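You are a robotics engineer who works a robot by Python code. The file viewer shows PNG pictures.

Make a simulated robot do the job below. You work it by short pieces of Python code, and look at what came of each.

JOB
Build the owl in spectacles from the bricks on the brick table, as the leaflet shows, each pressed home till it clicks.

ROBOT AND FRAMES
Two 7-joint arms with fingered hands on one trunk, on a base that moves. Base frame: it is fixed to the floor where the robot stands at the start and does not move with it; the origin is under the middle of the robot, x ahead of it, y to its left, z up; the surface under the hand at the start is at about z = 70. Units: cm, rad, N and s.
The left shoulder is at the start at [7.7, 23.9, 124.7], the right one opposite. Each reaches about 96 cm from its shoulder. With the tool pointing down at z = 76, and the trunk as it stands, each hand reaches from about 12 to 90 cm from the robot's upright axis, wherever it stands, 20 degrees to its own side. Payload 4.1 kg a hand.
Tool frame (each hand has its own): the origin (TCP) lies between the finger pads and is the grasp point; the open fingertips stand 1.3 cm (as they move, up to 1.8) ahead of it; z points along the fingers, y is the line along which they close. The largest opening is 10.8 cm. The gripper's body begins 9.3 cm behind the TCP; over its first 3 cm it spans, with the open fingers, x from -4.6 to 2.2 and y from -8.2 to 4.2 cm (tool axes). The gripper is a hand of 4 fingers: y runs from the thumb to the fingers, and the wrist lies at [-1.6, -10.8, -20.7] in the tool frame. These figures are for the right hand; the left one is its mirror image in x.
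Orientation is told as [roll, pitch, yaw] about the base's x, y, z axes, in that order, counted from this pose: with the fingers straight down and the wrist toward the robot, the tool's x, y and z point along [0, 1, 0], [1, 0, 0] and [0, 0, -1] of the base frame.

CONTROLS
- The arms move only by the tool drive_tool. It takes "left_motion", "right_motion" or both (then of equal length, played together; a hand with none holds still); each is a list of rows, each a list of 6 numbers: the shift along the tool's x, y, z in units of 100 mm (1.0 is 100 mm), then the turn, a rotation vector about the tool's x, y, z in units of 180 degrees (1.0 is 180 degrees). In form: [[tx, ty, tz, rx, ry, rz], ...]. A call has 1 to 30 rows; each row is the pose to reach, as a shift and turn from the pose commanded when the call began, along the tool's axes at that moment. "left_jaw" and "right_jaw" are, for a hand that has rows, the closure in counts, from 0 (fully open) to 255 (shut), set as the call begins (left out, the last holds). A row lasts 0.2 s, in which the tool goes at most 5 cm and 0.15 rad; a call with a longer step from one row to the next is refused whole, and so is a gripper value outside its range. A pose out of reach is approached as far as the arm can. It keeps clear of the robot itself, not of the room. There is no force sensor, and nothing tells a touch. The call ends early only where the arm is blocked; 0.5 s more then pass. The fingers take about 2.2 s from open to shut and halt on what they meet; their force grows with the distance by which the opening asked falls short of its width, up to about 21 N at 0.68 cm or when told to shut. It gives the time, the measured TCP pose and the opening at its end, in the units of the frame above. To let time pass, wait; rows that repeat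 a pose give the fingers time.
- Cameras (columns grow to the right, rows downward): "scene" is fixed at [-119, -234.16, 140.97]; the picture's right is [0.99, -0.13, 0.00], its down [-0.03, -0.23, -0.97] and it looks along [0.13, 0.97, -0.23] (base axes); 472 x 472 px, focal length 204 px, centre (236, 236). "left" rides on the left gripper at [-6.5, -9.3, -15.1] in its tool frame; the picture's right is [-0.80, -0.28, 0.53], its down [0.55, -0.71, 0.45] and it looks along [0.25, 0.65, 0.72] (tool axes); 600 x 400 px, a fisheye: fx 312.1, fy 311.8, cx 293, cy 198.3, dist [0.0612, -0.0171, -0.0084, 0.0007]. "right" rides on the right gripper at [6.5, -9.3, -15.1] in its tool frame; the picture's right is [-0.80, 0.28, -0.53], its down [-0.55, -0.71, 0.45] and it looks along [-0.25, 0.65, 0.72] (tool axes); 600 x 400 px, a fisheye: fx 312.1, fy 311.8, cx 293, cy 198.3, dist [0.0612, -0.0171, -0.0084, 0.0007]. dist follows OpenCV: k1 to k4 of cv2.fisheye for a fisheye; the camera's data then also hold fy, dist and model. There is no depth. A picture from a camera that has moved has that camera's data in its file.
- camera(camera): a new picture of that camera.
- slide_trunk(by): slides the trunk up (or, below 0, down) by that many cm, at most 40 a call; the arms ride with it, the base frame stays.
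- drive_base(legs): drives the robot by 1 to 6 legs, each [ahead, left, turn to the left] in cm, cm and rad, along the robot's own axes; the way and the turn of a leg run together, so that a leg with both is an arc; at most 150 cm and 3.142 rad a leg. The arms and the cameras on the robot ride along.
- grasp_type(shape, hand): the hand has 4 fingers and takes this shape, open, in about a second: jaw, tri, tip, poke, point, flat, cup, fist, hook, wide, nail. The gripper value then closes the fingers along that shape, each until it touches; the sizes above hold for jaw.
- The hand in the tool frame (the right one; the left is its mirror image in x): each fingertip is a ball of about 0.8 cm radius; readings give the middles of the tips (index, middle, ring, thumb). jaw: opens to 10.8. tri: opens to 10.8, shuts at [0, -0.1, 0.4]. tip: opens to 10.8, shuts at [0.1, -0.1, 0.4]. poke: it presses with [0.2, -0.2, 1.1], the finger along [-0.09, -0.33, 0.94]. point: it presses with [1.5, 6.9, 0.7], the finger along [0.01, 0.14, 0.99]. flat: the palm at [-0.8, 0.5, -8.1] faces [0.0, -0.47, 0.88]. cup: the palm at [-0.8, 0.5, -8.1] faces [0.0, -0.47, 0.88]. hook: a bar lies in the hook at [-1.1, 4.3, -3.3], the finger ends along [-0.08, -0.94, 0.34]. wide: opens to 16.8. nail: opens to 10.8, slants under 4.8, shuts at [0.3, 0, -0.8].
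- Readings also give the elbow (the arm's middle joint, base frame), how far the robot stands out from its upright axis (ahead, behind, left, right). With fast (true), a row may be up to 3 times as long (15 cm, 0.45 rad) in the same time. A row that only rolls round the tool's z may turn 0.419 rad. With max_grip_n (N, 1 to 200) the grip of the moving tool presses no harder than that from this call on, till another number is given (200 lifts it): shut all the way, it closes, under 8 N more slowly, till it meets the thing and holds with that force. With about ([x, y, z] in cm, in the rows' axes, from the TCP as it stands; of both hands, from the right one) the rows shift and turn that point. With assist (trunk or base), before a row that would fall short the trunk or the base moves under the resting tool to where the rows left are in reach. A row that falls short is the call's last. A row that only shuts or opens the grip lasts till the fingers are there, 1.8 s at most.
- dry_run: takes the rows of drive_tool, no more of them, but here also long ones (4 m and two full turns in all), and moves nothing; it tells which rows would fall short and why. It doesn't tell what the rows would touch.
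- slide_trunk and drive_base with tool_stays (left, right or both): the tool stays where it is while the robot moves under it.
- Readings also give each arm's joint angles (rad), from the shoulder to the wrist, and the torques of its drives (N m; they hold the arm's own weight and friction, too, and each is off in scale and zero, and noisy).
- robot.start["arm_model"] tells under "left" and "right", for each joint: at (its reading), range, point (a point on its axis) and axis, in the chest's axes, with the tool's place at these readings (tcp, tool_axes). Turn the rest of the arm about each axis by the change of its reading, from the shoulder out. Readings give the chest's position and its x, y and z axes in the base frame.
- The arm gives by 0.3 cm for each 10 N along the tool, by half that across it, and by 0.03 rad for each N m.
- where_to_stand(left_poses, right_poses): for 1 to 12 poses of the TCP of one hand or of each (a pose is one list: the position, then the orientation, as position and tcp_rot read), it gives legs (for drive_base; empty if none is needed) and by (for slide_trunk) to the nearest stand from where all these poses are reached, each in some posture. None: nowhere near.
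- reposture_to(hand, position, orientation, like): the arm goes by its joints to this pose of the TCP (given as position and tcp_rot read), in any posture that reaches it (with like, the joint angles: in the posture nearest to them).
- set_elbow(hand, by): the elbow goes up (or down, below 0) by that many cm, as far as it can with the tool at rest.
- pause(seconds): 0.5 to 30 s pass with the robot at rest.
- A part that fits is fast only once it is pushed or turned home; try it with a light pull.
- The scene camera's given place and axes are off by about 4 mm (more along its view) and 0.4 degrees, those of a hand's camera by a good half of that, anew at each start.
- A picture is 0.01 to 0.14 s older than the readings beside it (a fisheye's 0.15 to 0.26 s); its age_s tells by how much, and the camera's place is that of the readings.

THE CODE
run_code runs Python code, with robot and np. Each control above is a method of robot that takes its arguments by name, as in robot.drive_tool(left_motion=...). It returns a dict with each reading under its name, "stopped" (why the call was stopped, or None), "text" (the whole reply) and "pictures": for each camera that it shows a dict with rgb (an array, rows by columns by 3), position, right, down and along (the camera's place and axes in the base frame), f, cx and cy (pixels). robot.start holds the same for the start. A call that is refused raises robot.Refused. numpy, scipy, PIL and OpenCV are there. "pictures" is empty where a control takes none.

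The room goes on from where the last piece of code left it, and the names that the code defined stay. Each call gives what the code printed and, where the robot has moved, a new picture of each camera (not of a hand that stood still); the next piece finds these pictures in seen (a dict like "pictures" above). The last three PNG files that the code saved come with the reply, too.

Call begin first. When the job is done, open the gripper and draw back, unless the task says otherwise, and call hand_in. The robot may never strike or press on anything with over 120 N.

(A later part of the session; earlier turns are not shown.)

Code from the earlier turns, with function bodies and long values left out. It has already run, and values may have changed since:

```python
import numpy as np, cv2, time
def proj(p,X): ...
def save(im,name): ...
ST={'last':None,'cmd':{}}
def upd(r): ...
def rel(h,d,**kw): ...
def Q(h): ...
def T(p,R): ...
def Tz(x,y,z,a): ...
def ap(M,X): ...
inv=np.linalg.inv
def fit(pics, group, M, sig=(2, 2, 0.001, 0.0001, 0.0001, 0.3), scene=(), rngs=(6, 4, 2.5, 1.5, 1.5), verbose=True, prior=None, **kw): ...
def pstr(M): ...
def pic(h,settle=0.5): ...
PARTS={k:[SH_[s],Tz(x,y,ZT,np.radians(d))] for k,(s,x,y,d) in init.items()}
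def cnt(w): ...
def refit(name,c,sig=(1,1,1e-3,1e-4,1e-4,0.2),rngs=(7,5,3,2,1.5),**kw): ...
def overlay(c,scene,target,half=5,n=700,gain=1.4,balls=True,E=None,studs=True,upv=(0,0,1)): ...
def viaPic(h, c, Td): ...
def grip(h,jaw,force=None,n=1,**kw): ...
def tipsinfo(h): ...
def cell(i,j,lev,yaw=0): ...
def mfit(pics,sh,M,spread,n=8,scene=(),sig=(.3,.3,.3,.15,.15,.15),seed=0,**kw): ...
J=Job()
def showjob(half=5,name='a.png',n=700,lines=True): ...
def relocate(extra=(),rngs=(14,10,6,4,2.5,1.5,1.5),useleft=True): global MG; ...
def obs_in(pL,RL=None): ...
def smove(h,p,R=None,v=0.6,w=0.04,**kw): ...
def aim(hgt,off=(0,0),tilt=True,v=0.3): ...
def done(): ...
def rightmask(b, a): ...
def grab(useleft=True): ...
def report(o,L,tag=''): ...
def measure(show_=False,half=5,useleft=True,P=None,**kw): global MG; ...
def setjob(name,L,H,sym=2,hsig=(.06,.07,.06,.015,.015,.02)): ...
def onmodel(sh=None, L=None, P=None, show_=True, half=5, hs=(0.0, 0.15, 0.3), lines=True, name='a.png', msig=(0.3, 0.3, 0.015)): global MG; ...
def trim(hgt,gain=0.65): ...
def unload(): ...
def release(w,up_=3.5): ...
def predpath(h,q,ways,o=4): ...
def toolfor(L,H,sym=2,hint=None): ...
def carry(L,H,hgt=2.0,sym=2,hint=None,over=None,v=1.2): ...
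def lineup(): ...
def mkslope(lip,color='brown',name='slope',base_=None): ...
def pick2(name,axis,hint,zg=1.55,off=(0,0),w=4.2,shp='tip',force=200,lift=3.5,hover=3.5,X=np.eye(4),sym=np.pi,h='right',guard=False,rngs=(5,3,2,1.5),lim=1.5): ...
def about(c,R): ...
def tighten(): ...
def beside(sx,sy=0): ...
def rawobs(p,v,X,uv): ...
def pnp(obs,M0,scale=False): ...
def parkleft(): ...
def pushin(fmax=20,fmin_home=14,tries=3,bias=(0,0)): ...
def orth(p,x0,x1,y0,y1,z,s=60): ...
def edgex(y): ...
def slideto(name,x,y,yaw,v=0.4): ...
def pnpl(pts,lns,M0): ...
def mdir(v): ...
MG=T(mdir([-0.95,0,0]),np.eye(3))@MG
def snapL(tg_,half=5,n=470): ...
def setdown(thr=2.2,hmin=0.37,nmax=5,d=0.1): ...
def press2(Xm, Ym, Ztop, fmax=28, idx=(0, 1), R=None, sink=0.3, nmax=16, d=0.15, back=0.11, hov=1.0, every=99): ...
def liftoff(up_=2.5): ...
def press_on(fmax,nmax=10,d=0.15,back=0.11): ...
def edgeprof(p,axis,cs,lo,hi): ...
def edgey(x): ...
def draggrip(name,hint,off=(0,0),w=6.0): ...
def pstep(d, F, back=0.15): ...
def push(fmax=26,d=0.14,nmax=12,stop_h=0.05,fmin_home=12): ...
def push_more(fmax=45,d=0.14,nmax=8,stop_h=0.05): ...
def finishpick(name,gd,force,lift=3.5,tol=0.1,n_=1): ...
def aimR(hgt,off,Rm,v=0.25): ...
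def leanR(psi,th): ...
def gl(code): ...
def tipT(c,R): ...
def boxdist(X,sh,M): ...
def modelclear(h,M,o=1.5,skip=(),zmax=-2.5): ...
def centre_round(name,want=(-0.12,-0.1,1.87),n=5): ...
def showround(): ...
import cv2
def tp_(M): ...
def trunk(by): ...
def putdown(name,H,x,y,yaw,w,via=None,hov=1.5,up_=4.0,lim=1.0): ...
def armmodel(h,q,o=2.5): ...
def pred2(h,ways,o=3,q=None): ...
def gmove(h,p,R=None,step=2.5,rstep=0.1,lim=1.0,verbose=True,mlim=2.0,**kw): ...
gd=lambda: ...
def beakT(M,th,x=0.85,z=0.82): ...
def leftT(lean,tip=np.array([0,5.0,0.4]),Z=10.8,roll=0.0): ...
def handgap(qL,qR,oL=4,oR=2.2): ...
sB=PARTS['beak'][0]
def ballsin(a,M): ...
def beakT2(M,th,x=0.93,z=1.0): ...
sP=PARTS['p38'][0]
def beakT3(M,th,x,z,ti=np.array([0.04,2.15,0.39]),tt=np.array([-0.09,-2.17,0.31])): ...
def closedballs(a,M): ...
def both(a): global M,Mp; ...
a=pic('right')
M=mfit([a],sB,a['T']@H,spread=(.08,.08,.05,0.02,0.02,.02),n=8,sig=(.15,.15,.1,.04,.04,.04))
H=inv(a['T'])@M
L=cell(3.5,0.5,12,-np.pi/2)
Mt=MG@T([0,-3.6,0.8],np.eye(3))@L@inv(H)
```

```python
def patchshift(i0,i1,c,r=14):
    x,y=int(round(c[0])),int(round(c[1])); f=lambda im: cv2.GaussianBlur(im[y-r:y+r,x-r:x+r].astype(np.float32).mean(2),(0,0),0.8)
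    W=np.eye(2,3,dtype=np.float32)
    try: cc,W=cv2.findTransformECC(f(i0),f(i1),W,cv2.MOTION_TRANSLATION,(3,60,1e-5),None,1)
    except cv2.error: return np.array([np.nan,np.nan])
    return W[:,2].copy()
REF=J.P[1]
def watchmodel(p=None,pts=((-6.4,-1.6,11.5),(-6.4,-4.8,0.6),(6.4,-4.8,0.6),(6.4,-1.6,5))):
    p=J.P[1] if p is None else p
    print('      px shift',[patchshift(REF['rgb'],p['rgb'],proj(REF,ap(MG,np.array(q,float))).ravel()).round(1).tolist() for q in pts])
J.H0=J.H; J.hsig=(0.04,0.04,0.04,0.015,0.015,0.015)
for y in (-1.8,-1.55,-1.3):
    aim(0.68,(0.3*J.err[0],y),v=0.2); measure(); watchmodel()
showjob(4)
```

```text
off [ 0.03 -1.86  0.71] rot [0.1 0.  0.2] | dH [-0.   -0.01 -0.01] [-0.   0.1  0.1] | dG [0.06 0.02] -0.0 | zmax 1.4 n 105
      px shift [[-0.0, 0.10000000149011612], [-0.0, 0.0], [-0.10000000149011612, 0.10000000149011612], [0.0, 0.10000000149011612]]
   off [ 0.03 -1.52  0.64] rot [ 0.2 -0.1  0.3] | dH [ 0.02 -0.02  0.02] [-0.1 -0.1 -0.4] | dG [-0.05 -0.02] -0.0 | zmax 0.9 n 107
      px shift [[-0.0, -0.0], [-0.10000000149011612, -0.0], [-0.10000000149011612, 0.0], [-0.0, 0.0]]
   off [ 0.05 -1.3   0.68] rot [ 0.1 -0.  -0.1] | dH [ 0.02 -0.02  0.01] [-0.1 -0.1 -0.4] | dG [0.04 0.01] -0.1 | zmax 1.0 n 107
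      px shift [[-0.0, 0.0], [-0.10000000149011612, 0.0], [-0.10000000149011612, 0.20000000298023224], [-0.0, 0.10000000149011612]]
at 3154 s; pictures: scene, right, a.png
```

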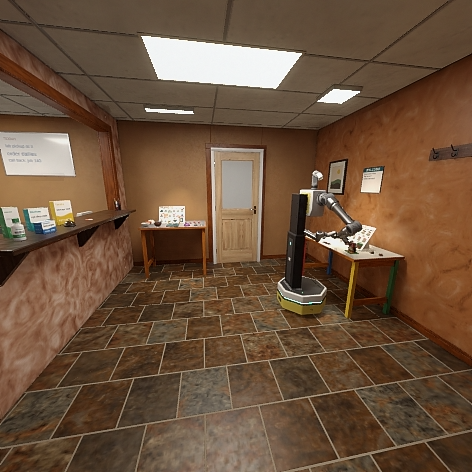

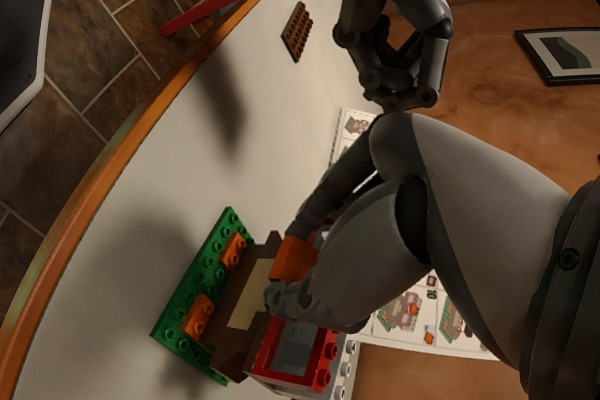

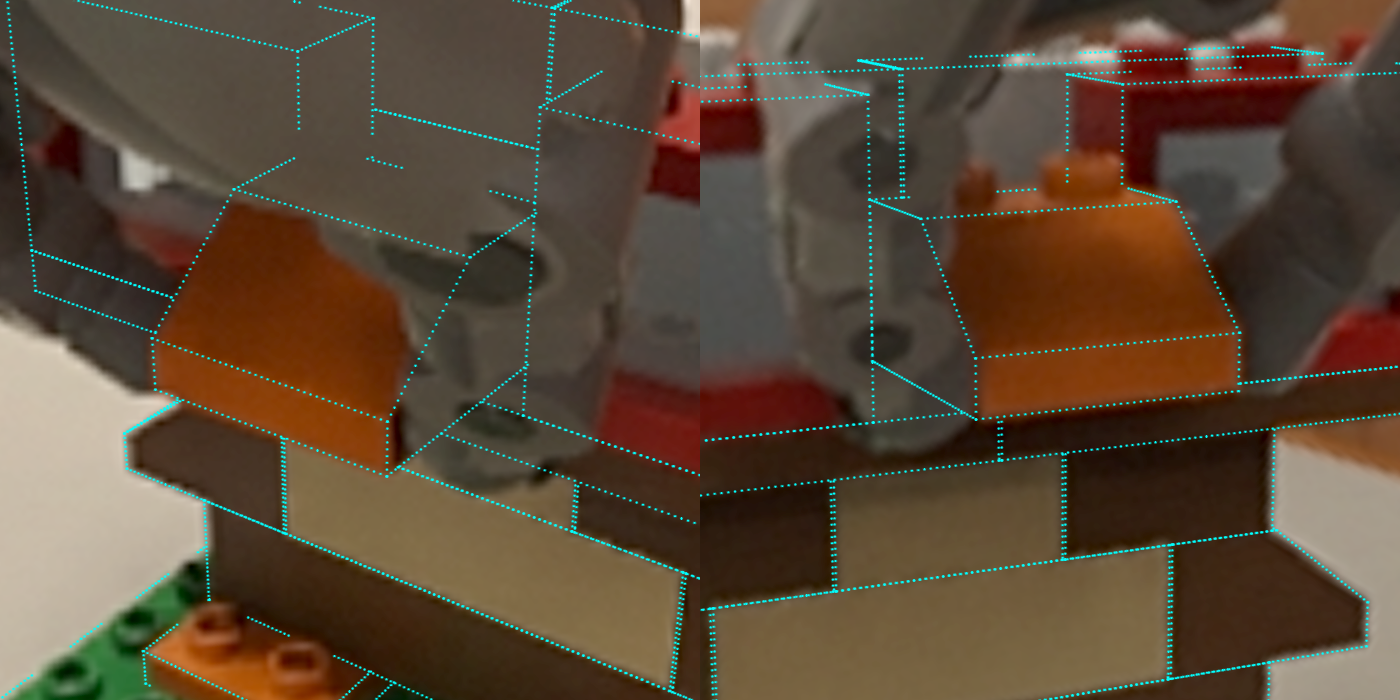

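```python
def watchmodel(p=None,pts=((-6.4,-1.6,11.5),(-6.4,-4.8,0.6),(6.4,-4.8,0.6),(6.4,-1.6,5))):
    p=J.P[1] if p is None else p
    S=np.array([patchshift(REF['rgb'],p['rgb'],proj(REF,ap(MG,np.array(q,float))).ravel()) for q in pts],float); print('      px shift',S.round(1).tolist()); return np.nanmax(np.abs(S))
for y,h_ in ((-1.0,.66),(-0.7,.64),(-0.45,.62),(-0.25,.6),(-0.1,.58)):
    aim(h_,(0.4*J.err[0],y),v=0.2); measure()
    if watchmodel()>1.2: break
showjob(4)
```

```text
off [-0.02 -0.99  0.72] rot [ 0.1  0.1 -0.2] | dH [ 0.02 -0.02  0.01] [-0.2 -0.1 -0.3] | dG [-0.03 -0.01] -0.1 | zmax 0.6 n 92
      px shift [[-0.2, 0.2], [-0.3, 0.1], [-0.3, 0.3], [-0.1, 0.1]]
   off [-0.01 -0.73  0.55] rot [ 0.2 -0.   0.5] | dH [ 0.02 -0.02  0.01] [-0.1 -0.3 -0.4] | dG [-0.    0.07] -0.1 | zmax 1.0 n 100
      px shift [[-0.4, 0.3], [-0.7, 0.3], [-0.5, 0.6], [-0.5, 0.4]]
   off [ 0.02 -0.4   0.68] rot [-0.5 -0.   0.2] | dH [ 0.02 -0.01  0.02] [-0.1 -0.1 -0.5] | dG [0.03 0.02] -0.1 | zmax 1.1 n 119
      px shift [[-0.6, 0.2], [-1.0, 0.4], [-0.6, 0.8], [-0.6, 0.4]]
   off [ 0.   -0.25  0.6 ] rot [-0.1  0.   0.1] | dH [ 0.02 -0.02  0.01] [-0.1 -0.1 -0.5] | dG [-0.04  0.01] -0.0 | zmax 1.8 n 108
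      px shift [[-0.6, 0.2], [-1.0, 0.4], [-0.7, 0.9], [-0.6, 0.4]]
   off [ 0.06 -0.13  0.64] rot [ 0.3  0.  -0.4] | dH [ 0.02 -0.01  0.02] [-0.  -0.1 -0.5] | dG [ 0.   -0.02] -0.0 | zmax 1.1 n 96
      px shift [[-0.6, 0.1], [-1.1, 0.3], [-0.6, 0.8], [-0.6, 0.4]]
at 3160 s; pictures: scene, right, a.png
```

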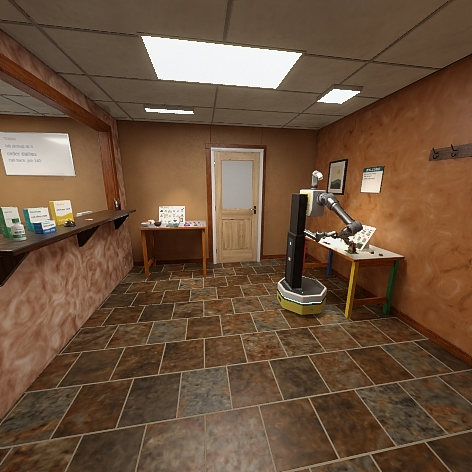

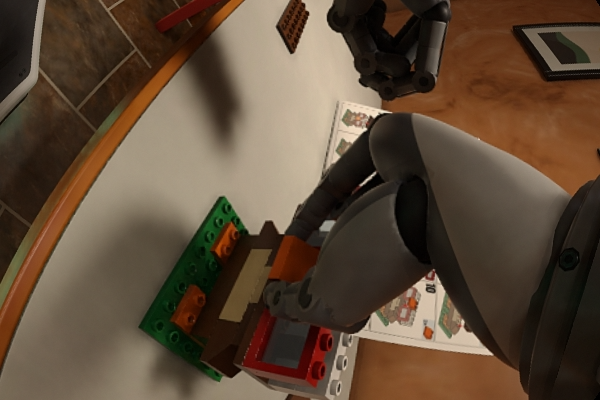

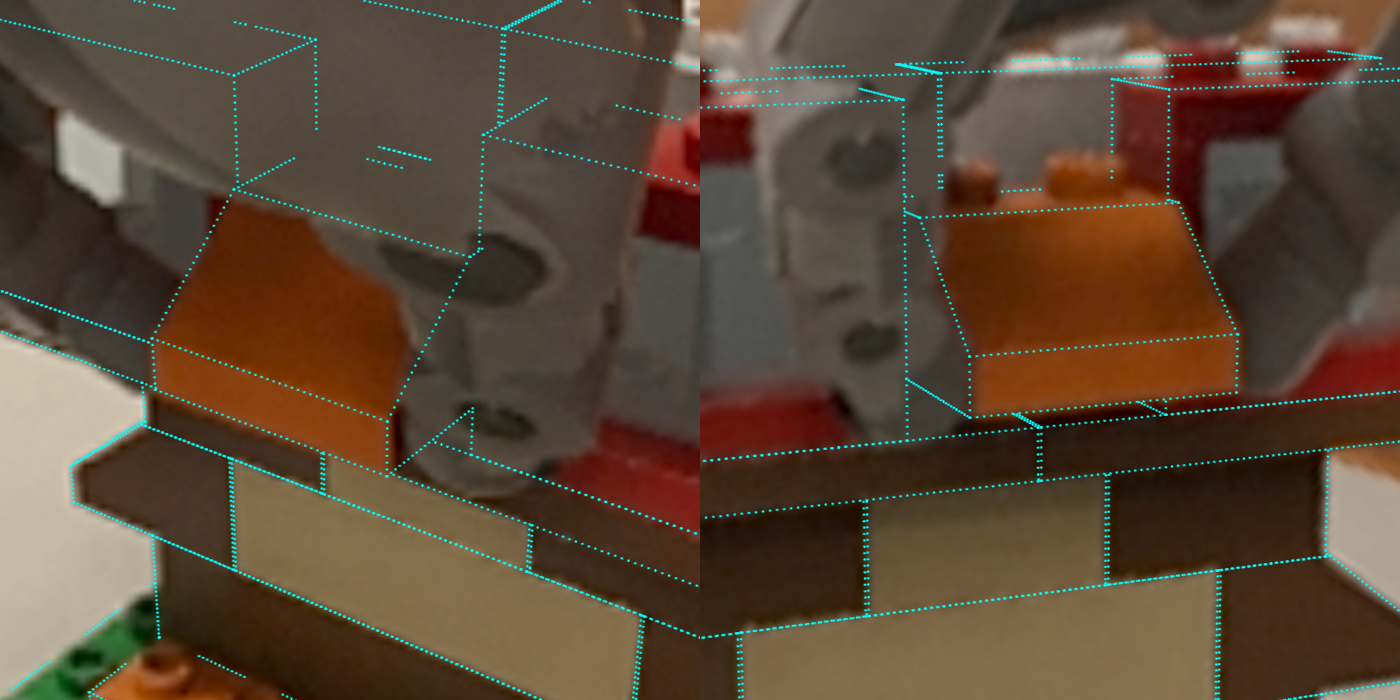

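```python
REF=J.P[1]
aim(0.52,(0.5*J.err[0],-0.02),v=0.2,tilt=False); measure(); watchmodel()
for i in range(2):
    if abs(J.err[1])>0.05: aim(0.48,(0.5*J.err[0],0.3*J.err[1]),v=0.2,tilt=False); measure(); watchmodel()
for i in range(3):
    if J.err[2]>0.39: rel('right',[0,0,-0.09],quiet=True,tol=2.5); measure(); watchmodel()
showjob(4); tipsinfo('right')
```

```text
off [ 0.04 -0.1   0.54] rot [ 0.3 -0.  -0.2] | dH [ 0.02 -0.01  0.01] [ 0.1 -0.2 -0.4] | dG [ 0.16 -0.01] 0.1 | zmax 1.5 n 107
      px shift [[-0.1, -0.1], [-0.3, -0.4], [-0.8, -0.1], [-0.5, 0.1]]
   off [ 0.01 -0.14  0.51] rot [ 0.3 -0.1 -0.4] | dH [ 0.02 -0.01  0.01] [ 0.1 -0.2 -0.3] | dG [ 0.04 -0.02] 0.1 | zmax 1.5 n 102
      px shift [[-0.1, -0.1], [-0.3, -0.5], [-1.0, -0.2], [-0.7, 0.1]]
   off [-0.01 -0.19  0.46] rot [ 0.3 -0.1 -0.4] | dH [ 0.02 -0.01  0.01] [ 0.1 -0.2 -0.2] | dG [0.16 0.04] 0.4 | zmax 1.3 n 109
      px shift [[-0.4, 0.1], [-1.2, -1.2], [-2.9, -0.2], [-2.5, 0.5]]
   off [ 0.03 -0.28  0.27] rot [ 0.8 -0.1 -0.4] | dH [ 0.01 -0.02  0.  ] [ 0.1 -0.7 -0.5] | dG [ 0.08 -0.03] 0.2 | zmax 2.1 n 119
      px shift [[-0.6, 0.1], [-1.3, -1.5], [-3.5, -0.3], [-2.9, 0.6]]
w 2.7 [[0.14, 1.96, 0.4], [-1.08, -0.29, -6.36], [-2.67, -0.41, -7.21], [-0.04, -2.32, 0.29]]
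at 3165 s; pictures: scene, right, a.png
```

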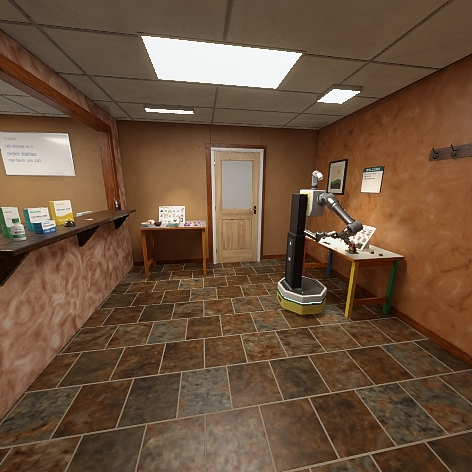

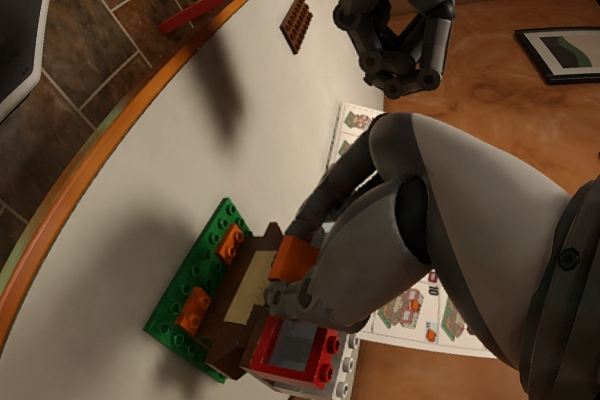

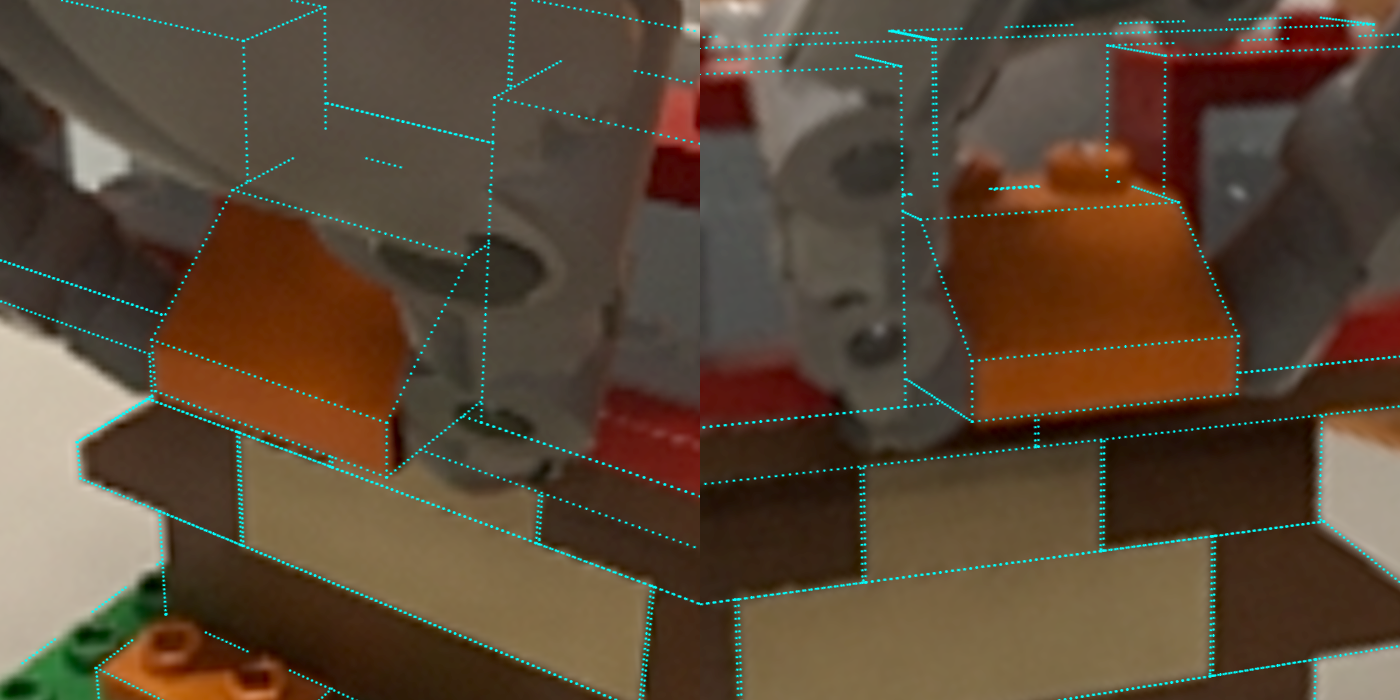

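```python
cb=lambda H: ap(inv(H),np.array([[0.04,2.15,0.39],[-0.09,-2.17,0.31]])).round(2).tolist()
print('two-view',cb(J.H0),cb(J.H),'one-view',cb(H))
H_old=H.copy()
rel('right',mdir([0,-0.15,0.33]),quiet=True); measure(); watchmodel()
for y in (-0.9,-1.5,-2.3):
    aim(0.66,(0.5*J.err[0],y),v=0.25); measure(); watchmodel()
showjob(4); print(cb(J.H))
```

```text
two-view [[1.16, -2.1, 0.49], [0.85, 2.21, 0.61]] [[1.13, -2.13, 0.52], [0.85, 2.19, 0.61]] one-view [[1.27, -2.02, 0.52], [0.97, 2.28, 0.74]]
   off [ 0.05 -0.45  0.57] rot [ 0.3  0.  -0.4] | dH [ 0.02 -0.01  0.01] [ 0.  -0.2 -0.4] | dG [0.   0.04] 0.0 | zmax 1.7 n 102
      px shift [[-0.6, -0.1], [-1.3, -1.6], [-3.5, -0.4], [-2.8, 0.4]]
   off [-0.04 -0.82  0.75] rot [-0.5  0.4  0.2] | dH [ 0.01 -0.02  0.  ] [-0.3  0.5 -0.1] | dG [0.01 0.02] -0.1 | zmax 1.6 n 109
      px shift [[-1.1, -0.0], [-1.9, -1.2], [-3.6, -0.0], [-3.4, 0.6]]
   off [ 0.01 -1.53  0.68] rot [ 0.2 -0.1  0.1] | dH [ 0.   -0.01  0.  ] [-0.2  0.1 -0.1] | dG [-0.04  0.  ] -0.1 | zmax 1.3 n 111
      px shift [[-1.0, -0.1], [-1.8, -1.3], [-3.7, -0.1], [-3.2, 0.5]]
   off [-0.03 -2.27  0.63] rot [ 0.4 -0.1  0.1] | dH [-0.   -0.01 -0.  ] [-0.2 -0.  -0.2] | dG [ 0.05 -0.02] 0.0 | zmax 1.1 n 106
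      px shift [[-1.0, 0.0], [-1.9, -1.2], [-4.0, -0.3], [-3.2, 0.6]]
[[1.15, -2.12, 0.48], [0.86, 2.19, 0.61]]
at 3171 s; pictures: scene, right, a.png
```

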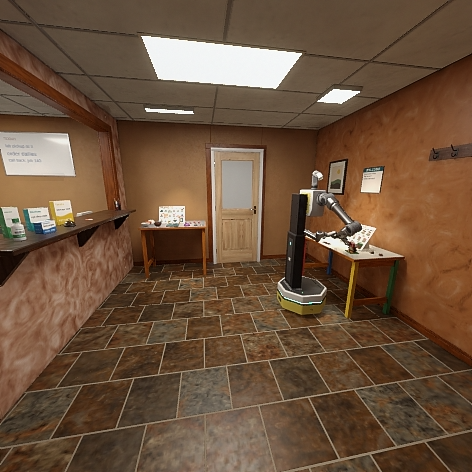

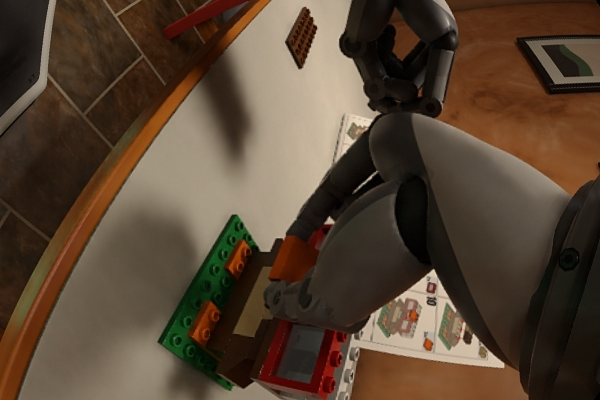

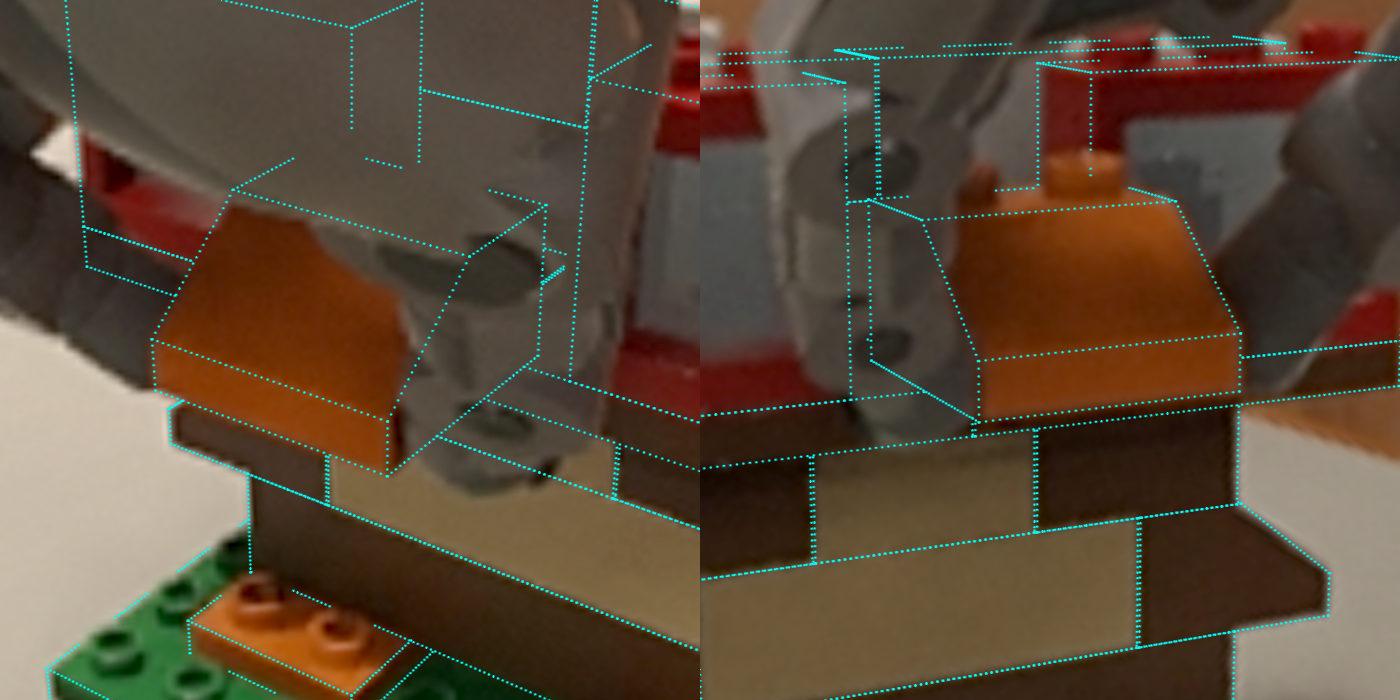

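```python
H2=J.H.copy()
smove('right',ST['cmd']['right'][0]+mdir([0,-3,0.8]),v=0.6)
parkleft()
Lb=Tz(2.4,-1.8,1.04,-np.pi/2)
g=PARTS['p38'][1]@Lb@inv(H2)
gmove('right',[29,-20,80]); gmove('right',[30,-5,77],g[:3,:3]); gmove('right',g[:3,3]+[0,0,2.5],step=2); smove('right',g[:3,3]+[0,0,1.0],g[:3,:3],v=0.5)
a=pic('right')
Mp=fit(a,sP,PARTS['p38'][1],sig=(.5,.5,.1,.005,.005,.05),rngs=(8,6,4,2.5,1.5),scene=[(sB,a['T']@H2)]); print(pstr(inv(Mp)@a['T']@H2))
A_old=a
save(overlay(a,[(sP,Mp),(sB,a['T']@H2)],(a['T']@H2)[:3,3],5,800,gain=1.7),'a.png')
```

```text
left [-0.834  1.206 -0.129  2.178 -0.571 -0.37   1.627]
right [ 28.87 -19.92  79.74] [ 0.295  0.632 -1.417  2.126 -0.253 -0.908  0.066] [23.2 31.6 56.3 89.8  8.4]
right [29.83 -4.75 76.65] [ 0.482  0.321 -1.515  1.82  -0.079 -0.81  -0.044] [21.  31.1 55.  87.4 15.9]
right [29.87  2.72 74.  ] [ 0.487  0.119 -1.527  1.567 -0.101 -0.761 -0.019] [20.4 31.9 55.  84.6 16.2]
fit [32.363 5.265 69.854 | 0.1 -0.2 -84.48] n 237 med 0.08 sd [0.08  0.047 0.067 0.004 0.004 0.005]
[2.458 -1.970 1.795 | -0.4 -0.3 -89.77]
at 3191 s; pictures: scene, right, left, a.png
```

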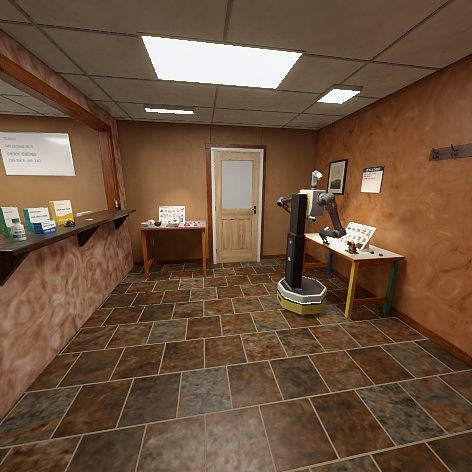

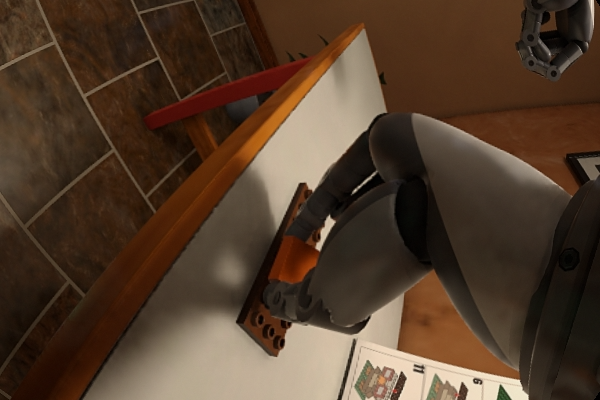

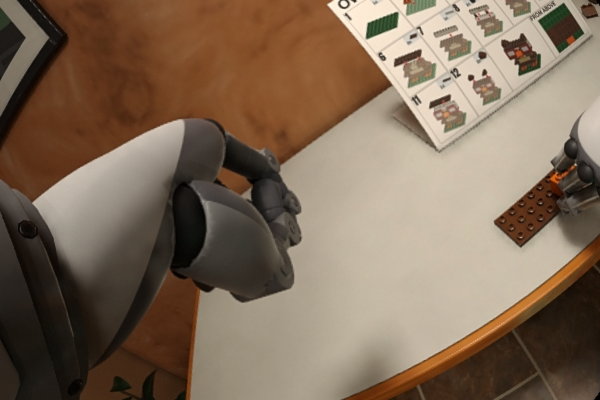

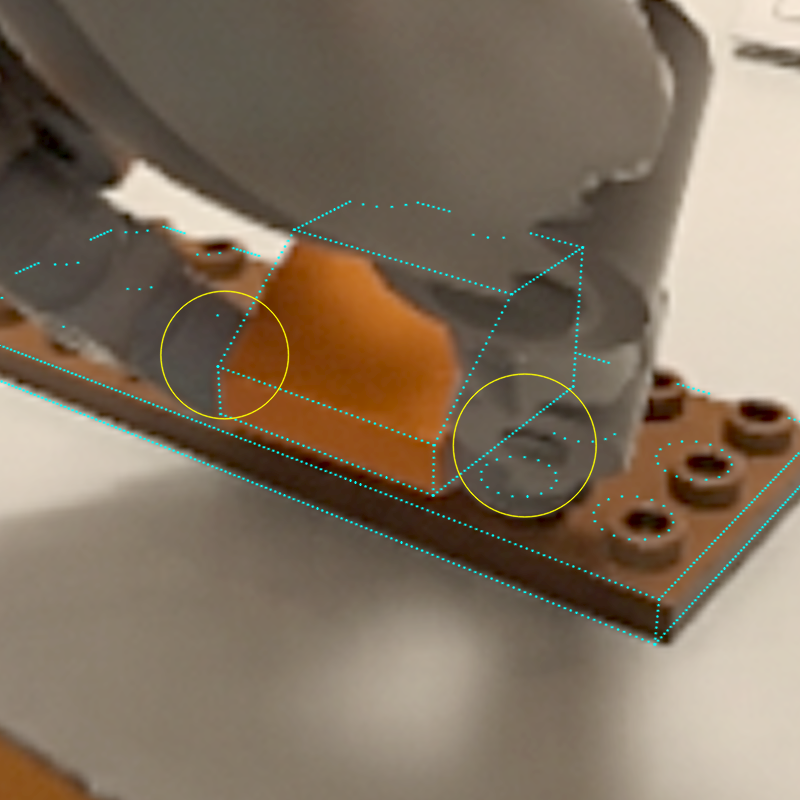

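```python
Mp=mfit([a],sP,Mp@T([0.2,0,0],np.eye(3)),spread=(.12,.08,.03,0.002,0.002,.004),n=8,sig=(.5,.5,.1,.005,.005,.05),scene=[(sB,a['T']@H2)]); print(pstr(inv(Mp)@a['T']@H2))
Lb=Tz(2.3,-1.8,1.04,-np.pi/2)
g=viaPic('right',a,Mp@Lb@inv(H2)); smove('right',g[:3,3]+[0,0,0.25],g[:3,:3],v=0.25)
for i in range(4):
    a=pic('right'); Mp=fit(a,sP,Mp,sig=(.2,.2,.1,.005,.005,.02),rngs=(3,2,1.5),scene=[(sB,a['T']@H2)],verbose=False); E=inv(Mp)@a['T']@H2; print(pstr(E))
    if E[2,3]<1.09: break
    rel('right',np.r_[0.6*(Mp[:3,:3]@(Lb[:3,3]-E[:3,3]))[:2],-min(0.15,E[2,3]-1.03)],quiet=True)
grip('right',cnt(3.6),force=200,n=3)
a=pic('right'); M=fit(a,sB,a['T']@H2,sig=(.05,.05,.03,.01,.01,.02),rngs=(3,2,1.5)); print(cb(inv(a['T'])@M))
im1=overlay(a,[(sP,Mp),(sB,M)],M[:3,3],4,700,gain=1.7)
M_rest=M.copy(); c0=np.mean(cb(inv(a['T'])@M),0)
for i in range(4):
    c=np.mean(cb(inv(a['T'])@M),0); e=np.array([1.27,0.03,0.53])-c; print('c',c.round(2))
    if abs(e[0])<0.04 and abs(e[2])<0.07: break
    rel('right',M[:3,:3]@(e*0.85),quiet=True)
    a=pic('right'); M=fit(a,sB,M_rest,sig=(.1,.1,.05,.004,.004,.01),rngs=(4,3,2,1.5),verbose=False)
save(np.hstack([im1,overlay(a,[(sB,M)],M[:3,3],4,700,gain=1.7)]),'a.png')
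```

```text
fit [32.524 5.329 69.722 | 0.2 -0.7 -85.08] n 241 med 0.08 sd [0.045 0.039 0.039 0.004 0.004 0.005]
[2.546 -2.107 1.911 | -0.9 -0.4 -89.17]
[2.285 -1.814 1.268 | -0.1 0.2 -89.68]
[2.318 -1.778 1.201 | -0.1 0.1 -89.72]
[2.267 -1.808 1.197 | 0.1 0.2 -89.75]
[2.259 -1.821 1.184 | 0.2 0.4 -89.64]
fit [30.969 3.027 70.982 | 0.9 0.4 -174.18] n 70 med 0.16 sd [0.028 0.03  0.022 0.007 0.009 0.01 ]
[[1.16, -2.12, 0.44], [0.94, 2.19, 0.58]]
c [1.05 0.03 0.51]
c [1.09 0.03 0.51]
c [1.15 0.01 0.5 ]
c [1.26 0.12 0.08]
at 3204 s; pictures: scene, right, a.png
```

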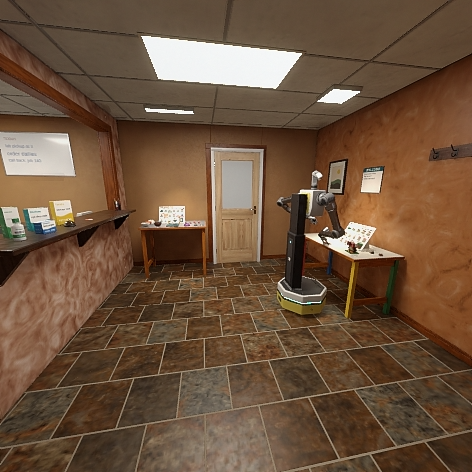

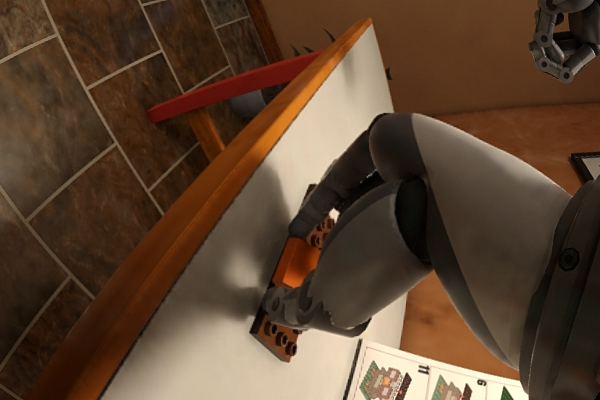

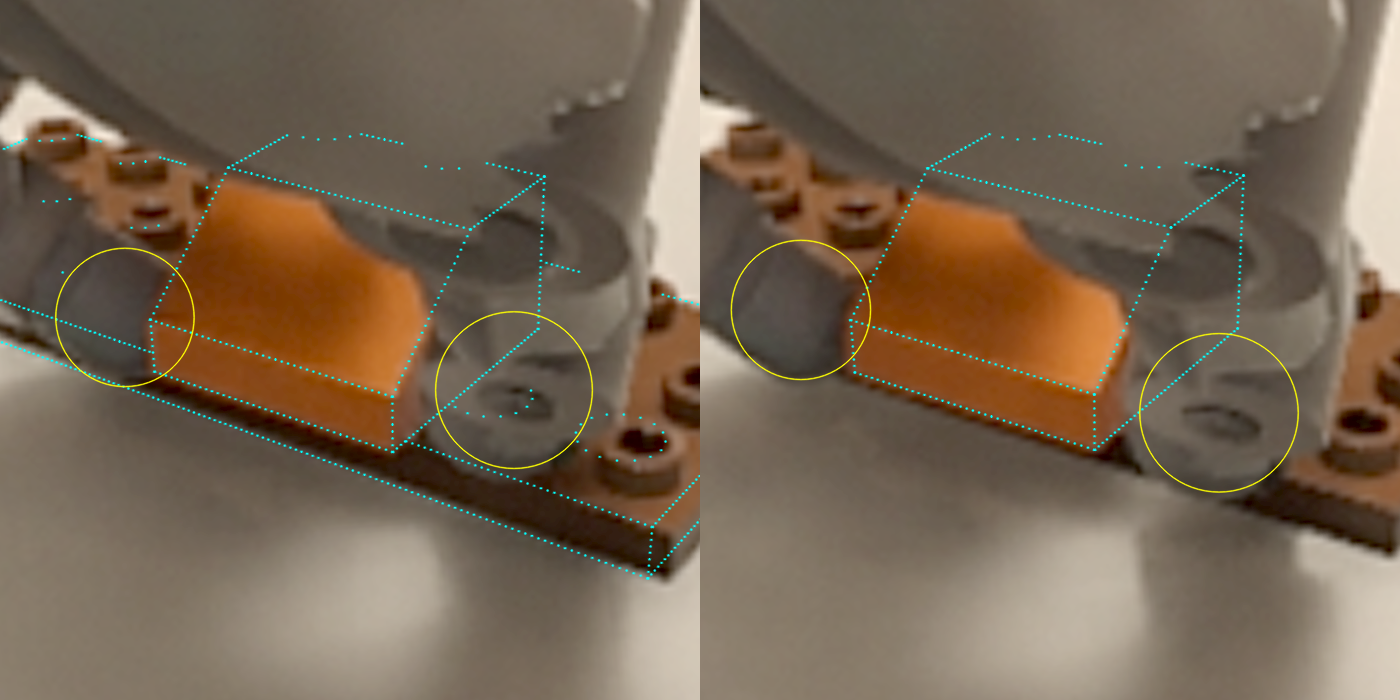

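```python
a=pic('right')
Mp=mfit([a],sP,Mp,spread=(.15,.15,.03,0.002,0.002,.01),n=8,sig=(.5,.5,.06,.005,.005,.05),scene=[(sB,M)])
M=mfit([a],sB,M,spread=(.08,.08,.04,0.005,0.005,.01),n=6,sig=(.15,.15,.06,.01,.01,.03)); print(pstr(inv(Mp)@M),cb(inv(a['T'])@M)); tipsinfo('right')
im=lambda p_,Mx: overlay(p_,[(sB,Mx)],ap(p_['T']@H2,[0,0,0.5]),3.5,700,gain=1.7,upv=tuple(p_['T'][:3,:3]@H2[:3,2]))
save(np.hstack([im(A_old,A_old['T']@H2),im(a,M)]),'a.png')
save(overlay(a,[(sP,Mp),(sB,M)],M[:3,3],6,800,gain=1.7),'b.png')
```

```text
fit [32.803 5.392 69.783 | 0.3 -0.7 -83.38] n 122 med 0.11 sd [0.049 0.034 0.038 0.004 0.004 0.005]
fit [30.886 2.998 70.978 | 0.6 -0.1 -173.08] n 70 med 0.14 sd [0.057 0.061 0.045 0.007 0.01  0.012]
[2.171 -2.173 1.183 | -0.0 -0.4 -89.69] [[1.44, -2.08, 0.38], [1.29, 2.24, 0.51]]
w 3.61 [[-0.04, 2.52, 0.33], [-0.82, -0.35, -5.14], [-2.64, -0.73, -5.97], [-0.24, -2.68, 0.34]]
at 3205 s; pictures: scene, a.png, b.png
```

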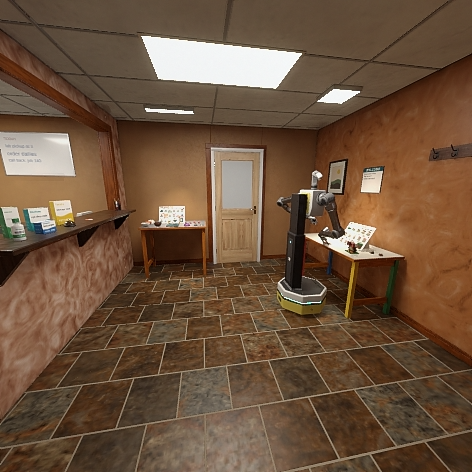

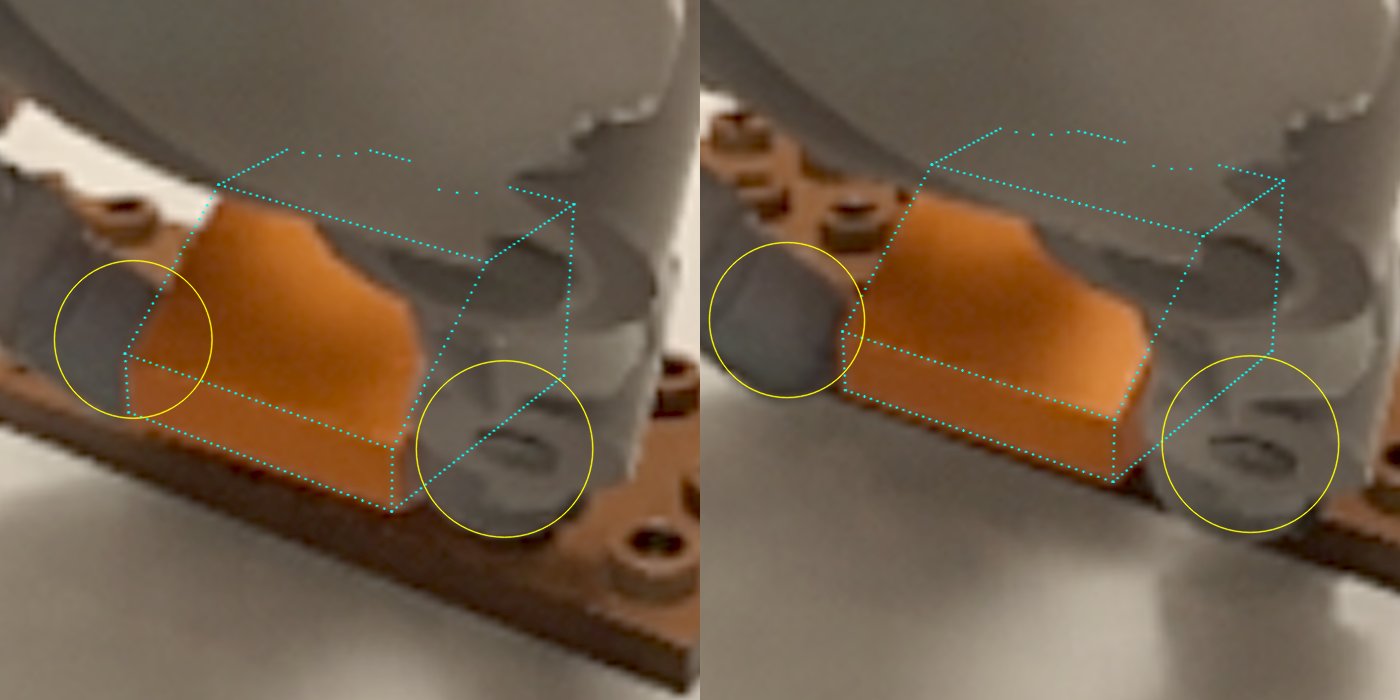

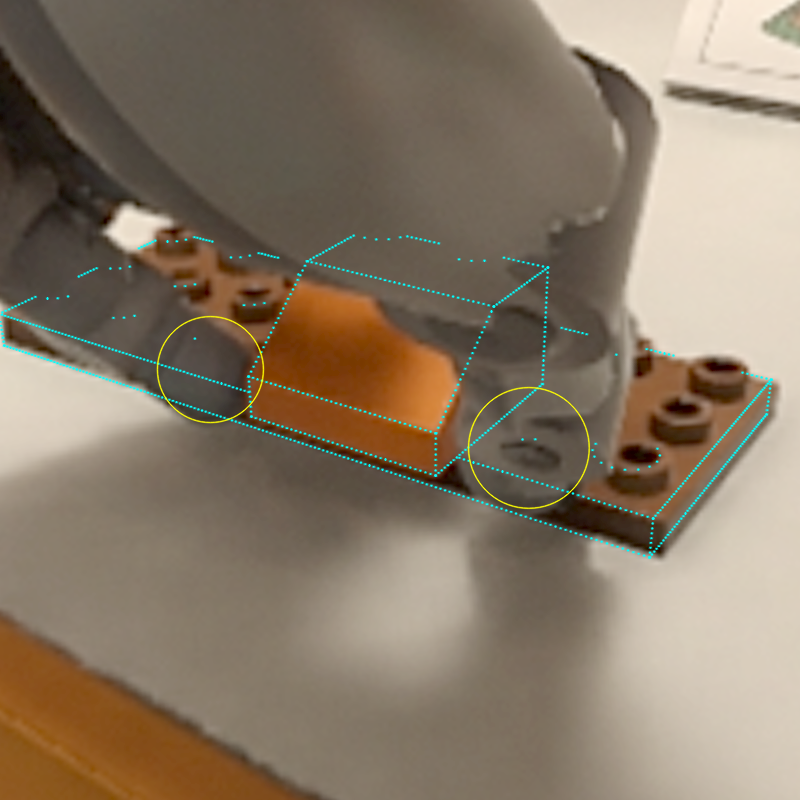

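```python
rel('right',M[:3,:3]@np.array([-0.09,0,0.08]),quiet=True)
a=pic('right'); M=fit(a,sB,M,sig=(.1,.1,.04,.004,.004,.01),rngs=(4,3,2,1.5),verbose=False); print(cb(inv(a['T'])@M))
grip('right',255,force=3,n=3); tipsinfo('right'); grip('right',255,force=6,n=3); tipsinfo('right')
a=pic('right'); H=inv(a['T'])@M
smove('right',ST['cmd']['right'][0]+[0,0,0.6],v=0.3)
a=pic('right'); M=mfit([a],sB,a['T']@H,spread=(.05,.05,.03,0.02,0.02,.02),n=6,sig=(.08,.08,.05,.04,.04,.04)); H=inv(a['T'])@M; print(cb(H))
upd(robot.pause(seconds=10)); a2=pic('right'); M2=fit(a2,sB,a2['T']@H,sig=(.08,.08,.05,.04,.04,.04),rngs=(3,2,1.5)); print(cb(inv(a2['T'])@M2))
save(np.hstack([im(a,M),im(a2,a2['T']@H)]),'a.png')
```

```text
[[1.32, -2.09, 0.53], [1.19, 2.23, 0.67]]
w 2.87 [[-0.04, 2.2, 0.34], [-0.88, -0.35, -5.59], [-2.74, -0.7, -6.53], [-0.15, -2.19, 0.32]]
w 2.82 [[-0.04, 2.2, 0.34], [-0.93, -0.32, -6.19], [-2.69, -0.54, -6.94], [-0.15, -2.19, 0.32]]
fit [30.842 3.011 71.565 | -0.6 0.5 -172.05] n 58 med 0.13 sd [0.049 0.051 0.04  0.017 0.026 0.02 ]
[[1.25, -2.07, 0.49], [1.19, 2.24, 0.72]]
fit [30.837 3.012 71.568 | -0.7 0.5 -171.97] n 58 med 0.11 sd [0.048 0.05  0.04  0.024 0.025 0.032]
[[1.25, -2.07, 0.48], [1.19, 2.24, 0.72]]
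at 3220 s; pictures: scene, right, a.png
```

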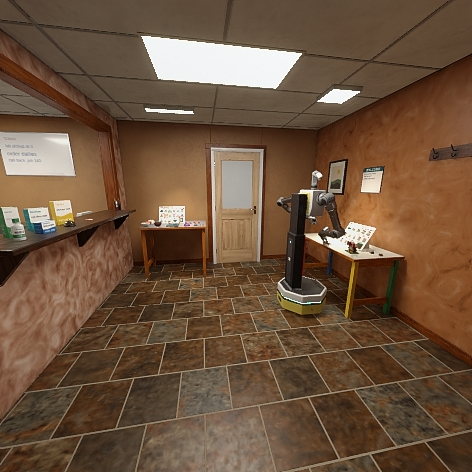

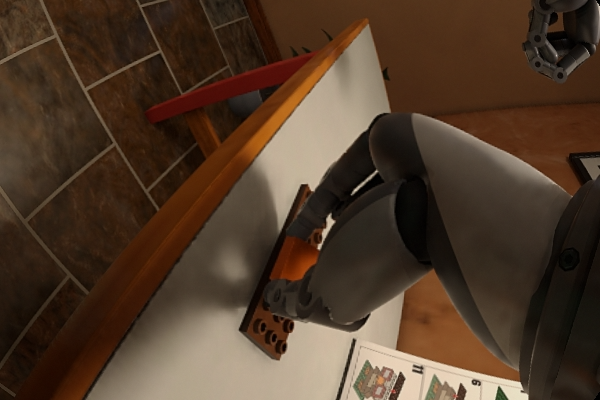

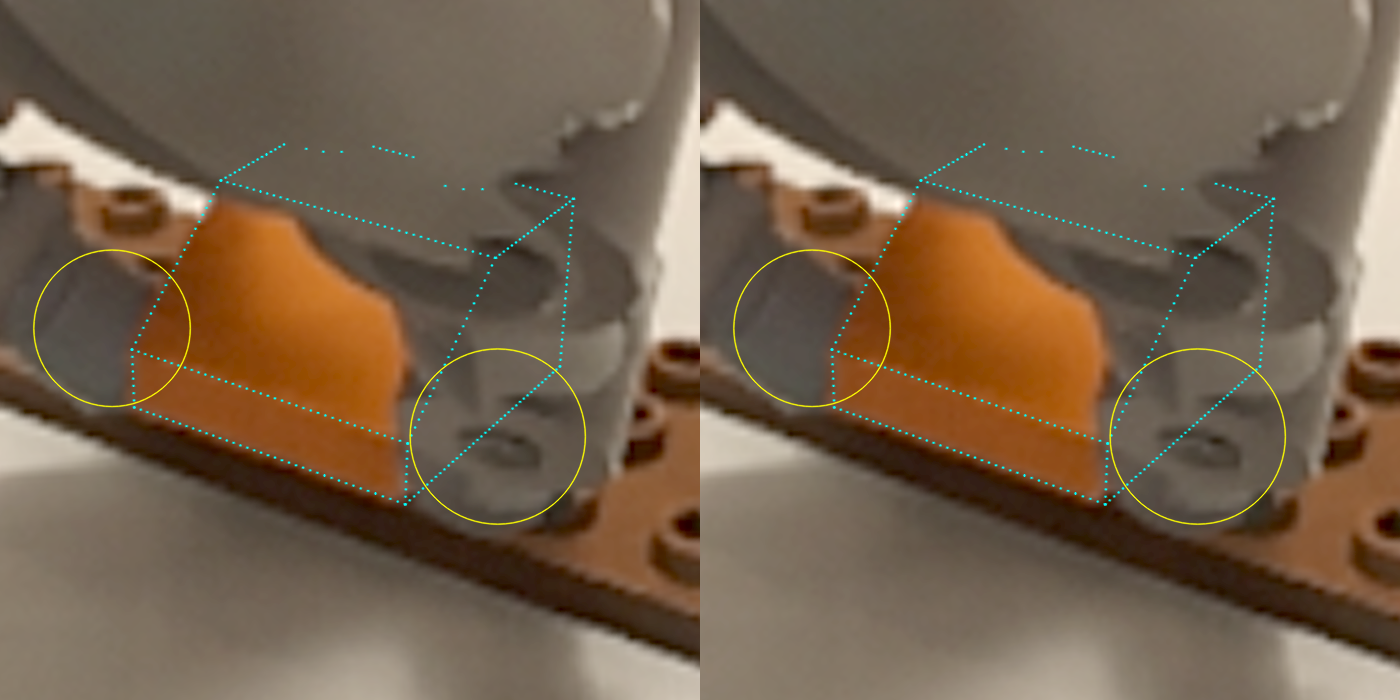

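```python
smove('right',ST['cmd']['right'][0]+[0,0,2.5],v=0.6)
a=pic('right'); PARTS['p38'][1]=mfit([a],sP,Tz(32.6,5.3,70,np.radians(-83.5)),spread=(.2,.2,0,0,0,.01),n=6,sig=(1,1,1e-3,1e-4,1e-4,0.1),scene=[(sB,a['T']@H)])
L=cell(3.5,0.5,12,-np.pi/2)
Mt=MG@T([0,-3.4,0.9],np.eye(3))@L@inv(H)
gmove('right',[30,-10,81],Mt[:3,:3],step=2); gmove('right',[29,-22,80],step=2); gmove('right',Mt[:3,3]+[-1.5,0,0],step=2); smove('right',Mt[:3,3],v=0.5)
obs_in([37,-17.5,84]); obs_in([33,-19,81.5])
P=relocate(extra=[(sB,pic('right',0)['T']@H)],rngs=(10,6,4,2.5,1.5,1.5))
setjob('beak',L,H,1,hsig=(0.1,0.1,0.1,0.03,0.03,0.03)); measure()
J.H0=J.H; J.hsig=(0.06,0.06,0.06,0.02,0.02,0.02)
aim(0.72,(0,-2.8)); measure(); aim(0.72,(0,-2.15)); measure(True,4); print(cb(J.H))
```

```text
fit [32.582 5.085 70.000 | -0.0 -0.0 -82.71] n 244 med 0.08 sd [0.005 0.01  0.001 0.    0.    0.001]
right [ 29.95 -10.    80.58] [ 0.36   0.333 -1.424  1.981 -0.229 -1.112  0.07 ] [22.2 30.1 54.9 87.5 15.1]
right [ 28.69 -21.85  79.8 ] [ 0.264  0.649 -1.393  2.147 -0.265 -0.949  0.077] [23.2 31.6 56.3 89.8  8.1]
right [ 29.96 -32.87  79.19] [ 0.199  0.937 -1.307  2.176 -0.255 -0.684  0.117] [22.2 31.1 55.4 89.8  5.3]
left [ 36.94 -17.64  83.91] [-0.091  0.386 -0.904  1.691 -1.714 -0.613  1.962] [-4.36, 16.79, 92.93] [17.9 21.5 46.7 78. ]
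left [ 32.88 -19.12  81.45] [-0.127  0.382 -0.976  1.646 -1.813 -0.695  2.04 ] [-6.15, 16.42, 93.04] [20.3 25.8 50.7 75.7]
model moved [-0.08 -0.01  0.  ] 0.08 [39.412 -34.026 70.002 | -0.0 -0.0 -98.17]
   off [ 0.07 -3.51  0.65] rot [-0.2 -0.3 -0.1] | dH [ 0.01  0.   -0.01] [ 0.2  0.  -0.3] | dG [0.07 0.04] 0.0 | zmax 1.2 n 75
   off [-0.06 -2.79  0.73] rot [-0.   0.1 -0. ] | dH [-0.    0.01  0.02] [ 0.2  0.2 -0.2] | dG [-0.02  0.03] -0.0 | zmax 1.2 n 101
   off [-0.01 -2.2   0.72] rot [0.  0.2 0. ] | dH [-0.    0.01  0.01] [ 0.2  0.1 -0.2] | dG [ 0.05 -0.01] -0.0 | zmax 1.1 n 95
[[1.25, -2.06, 0.51], [1.2, 2.26, 0.7]]
at 3249 s; pictures: scene, right, left, a.png
```

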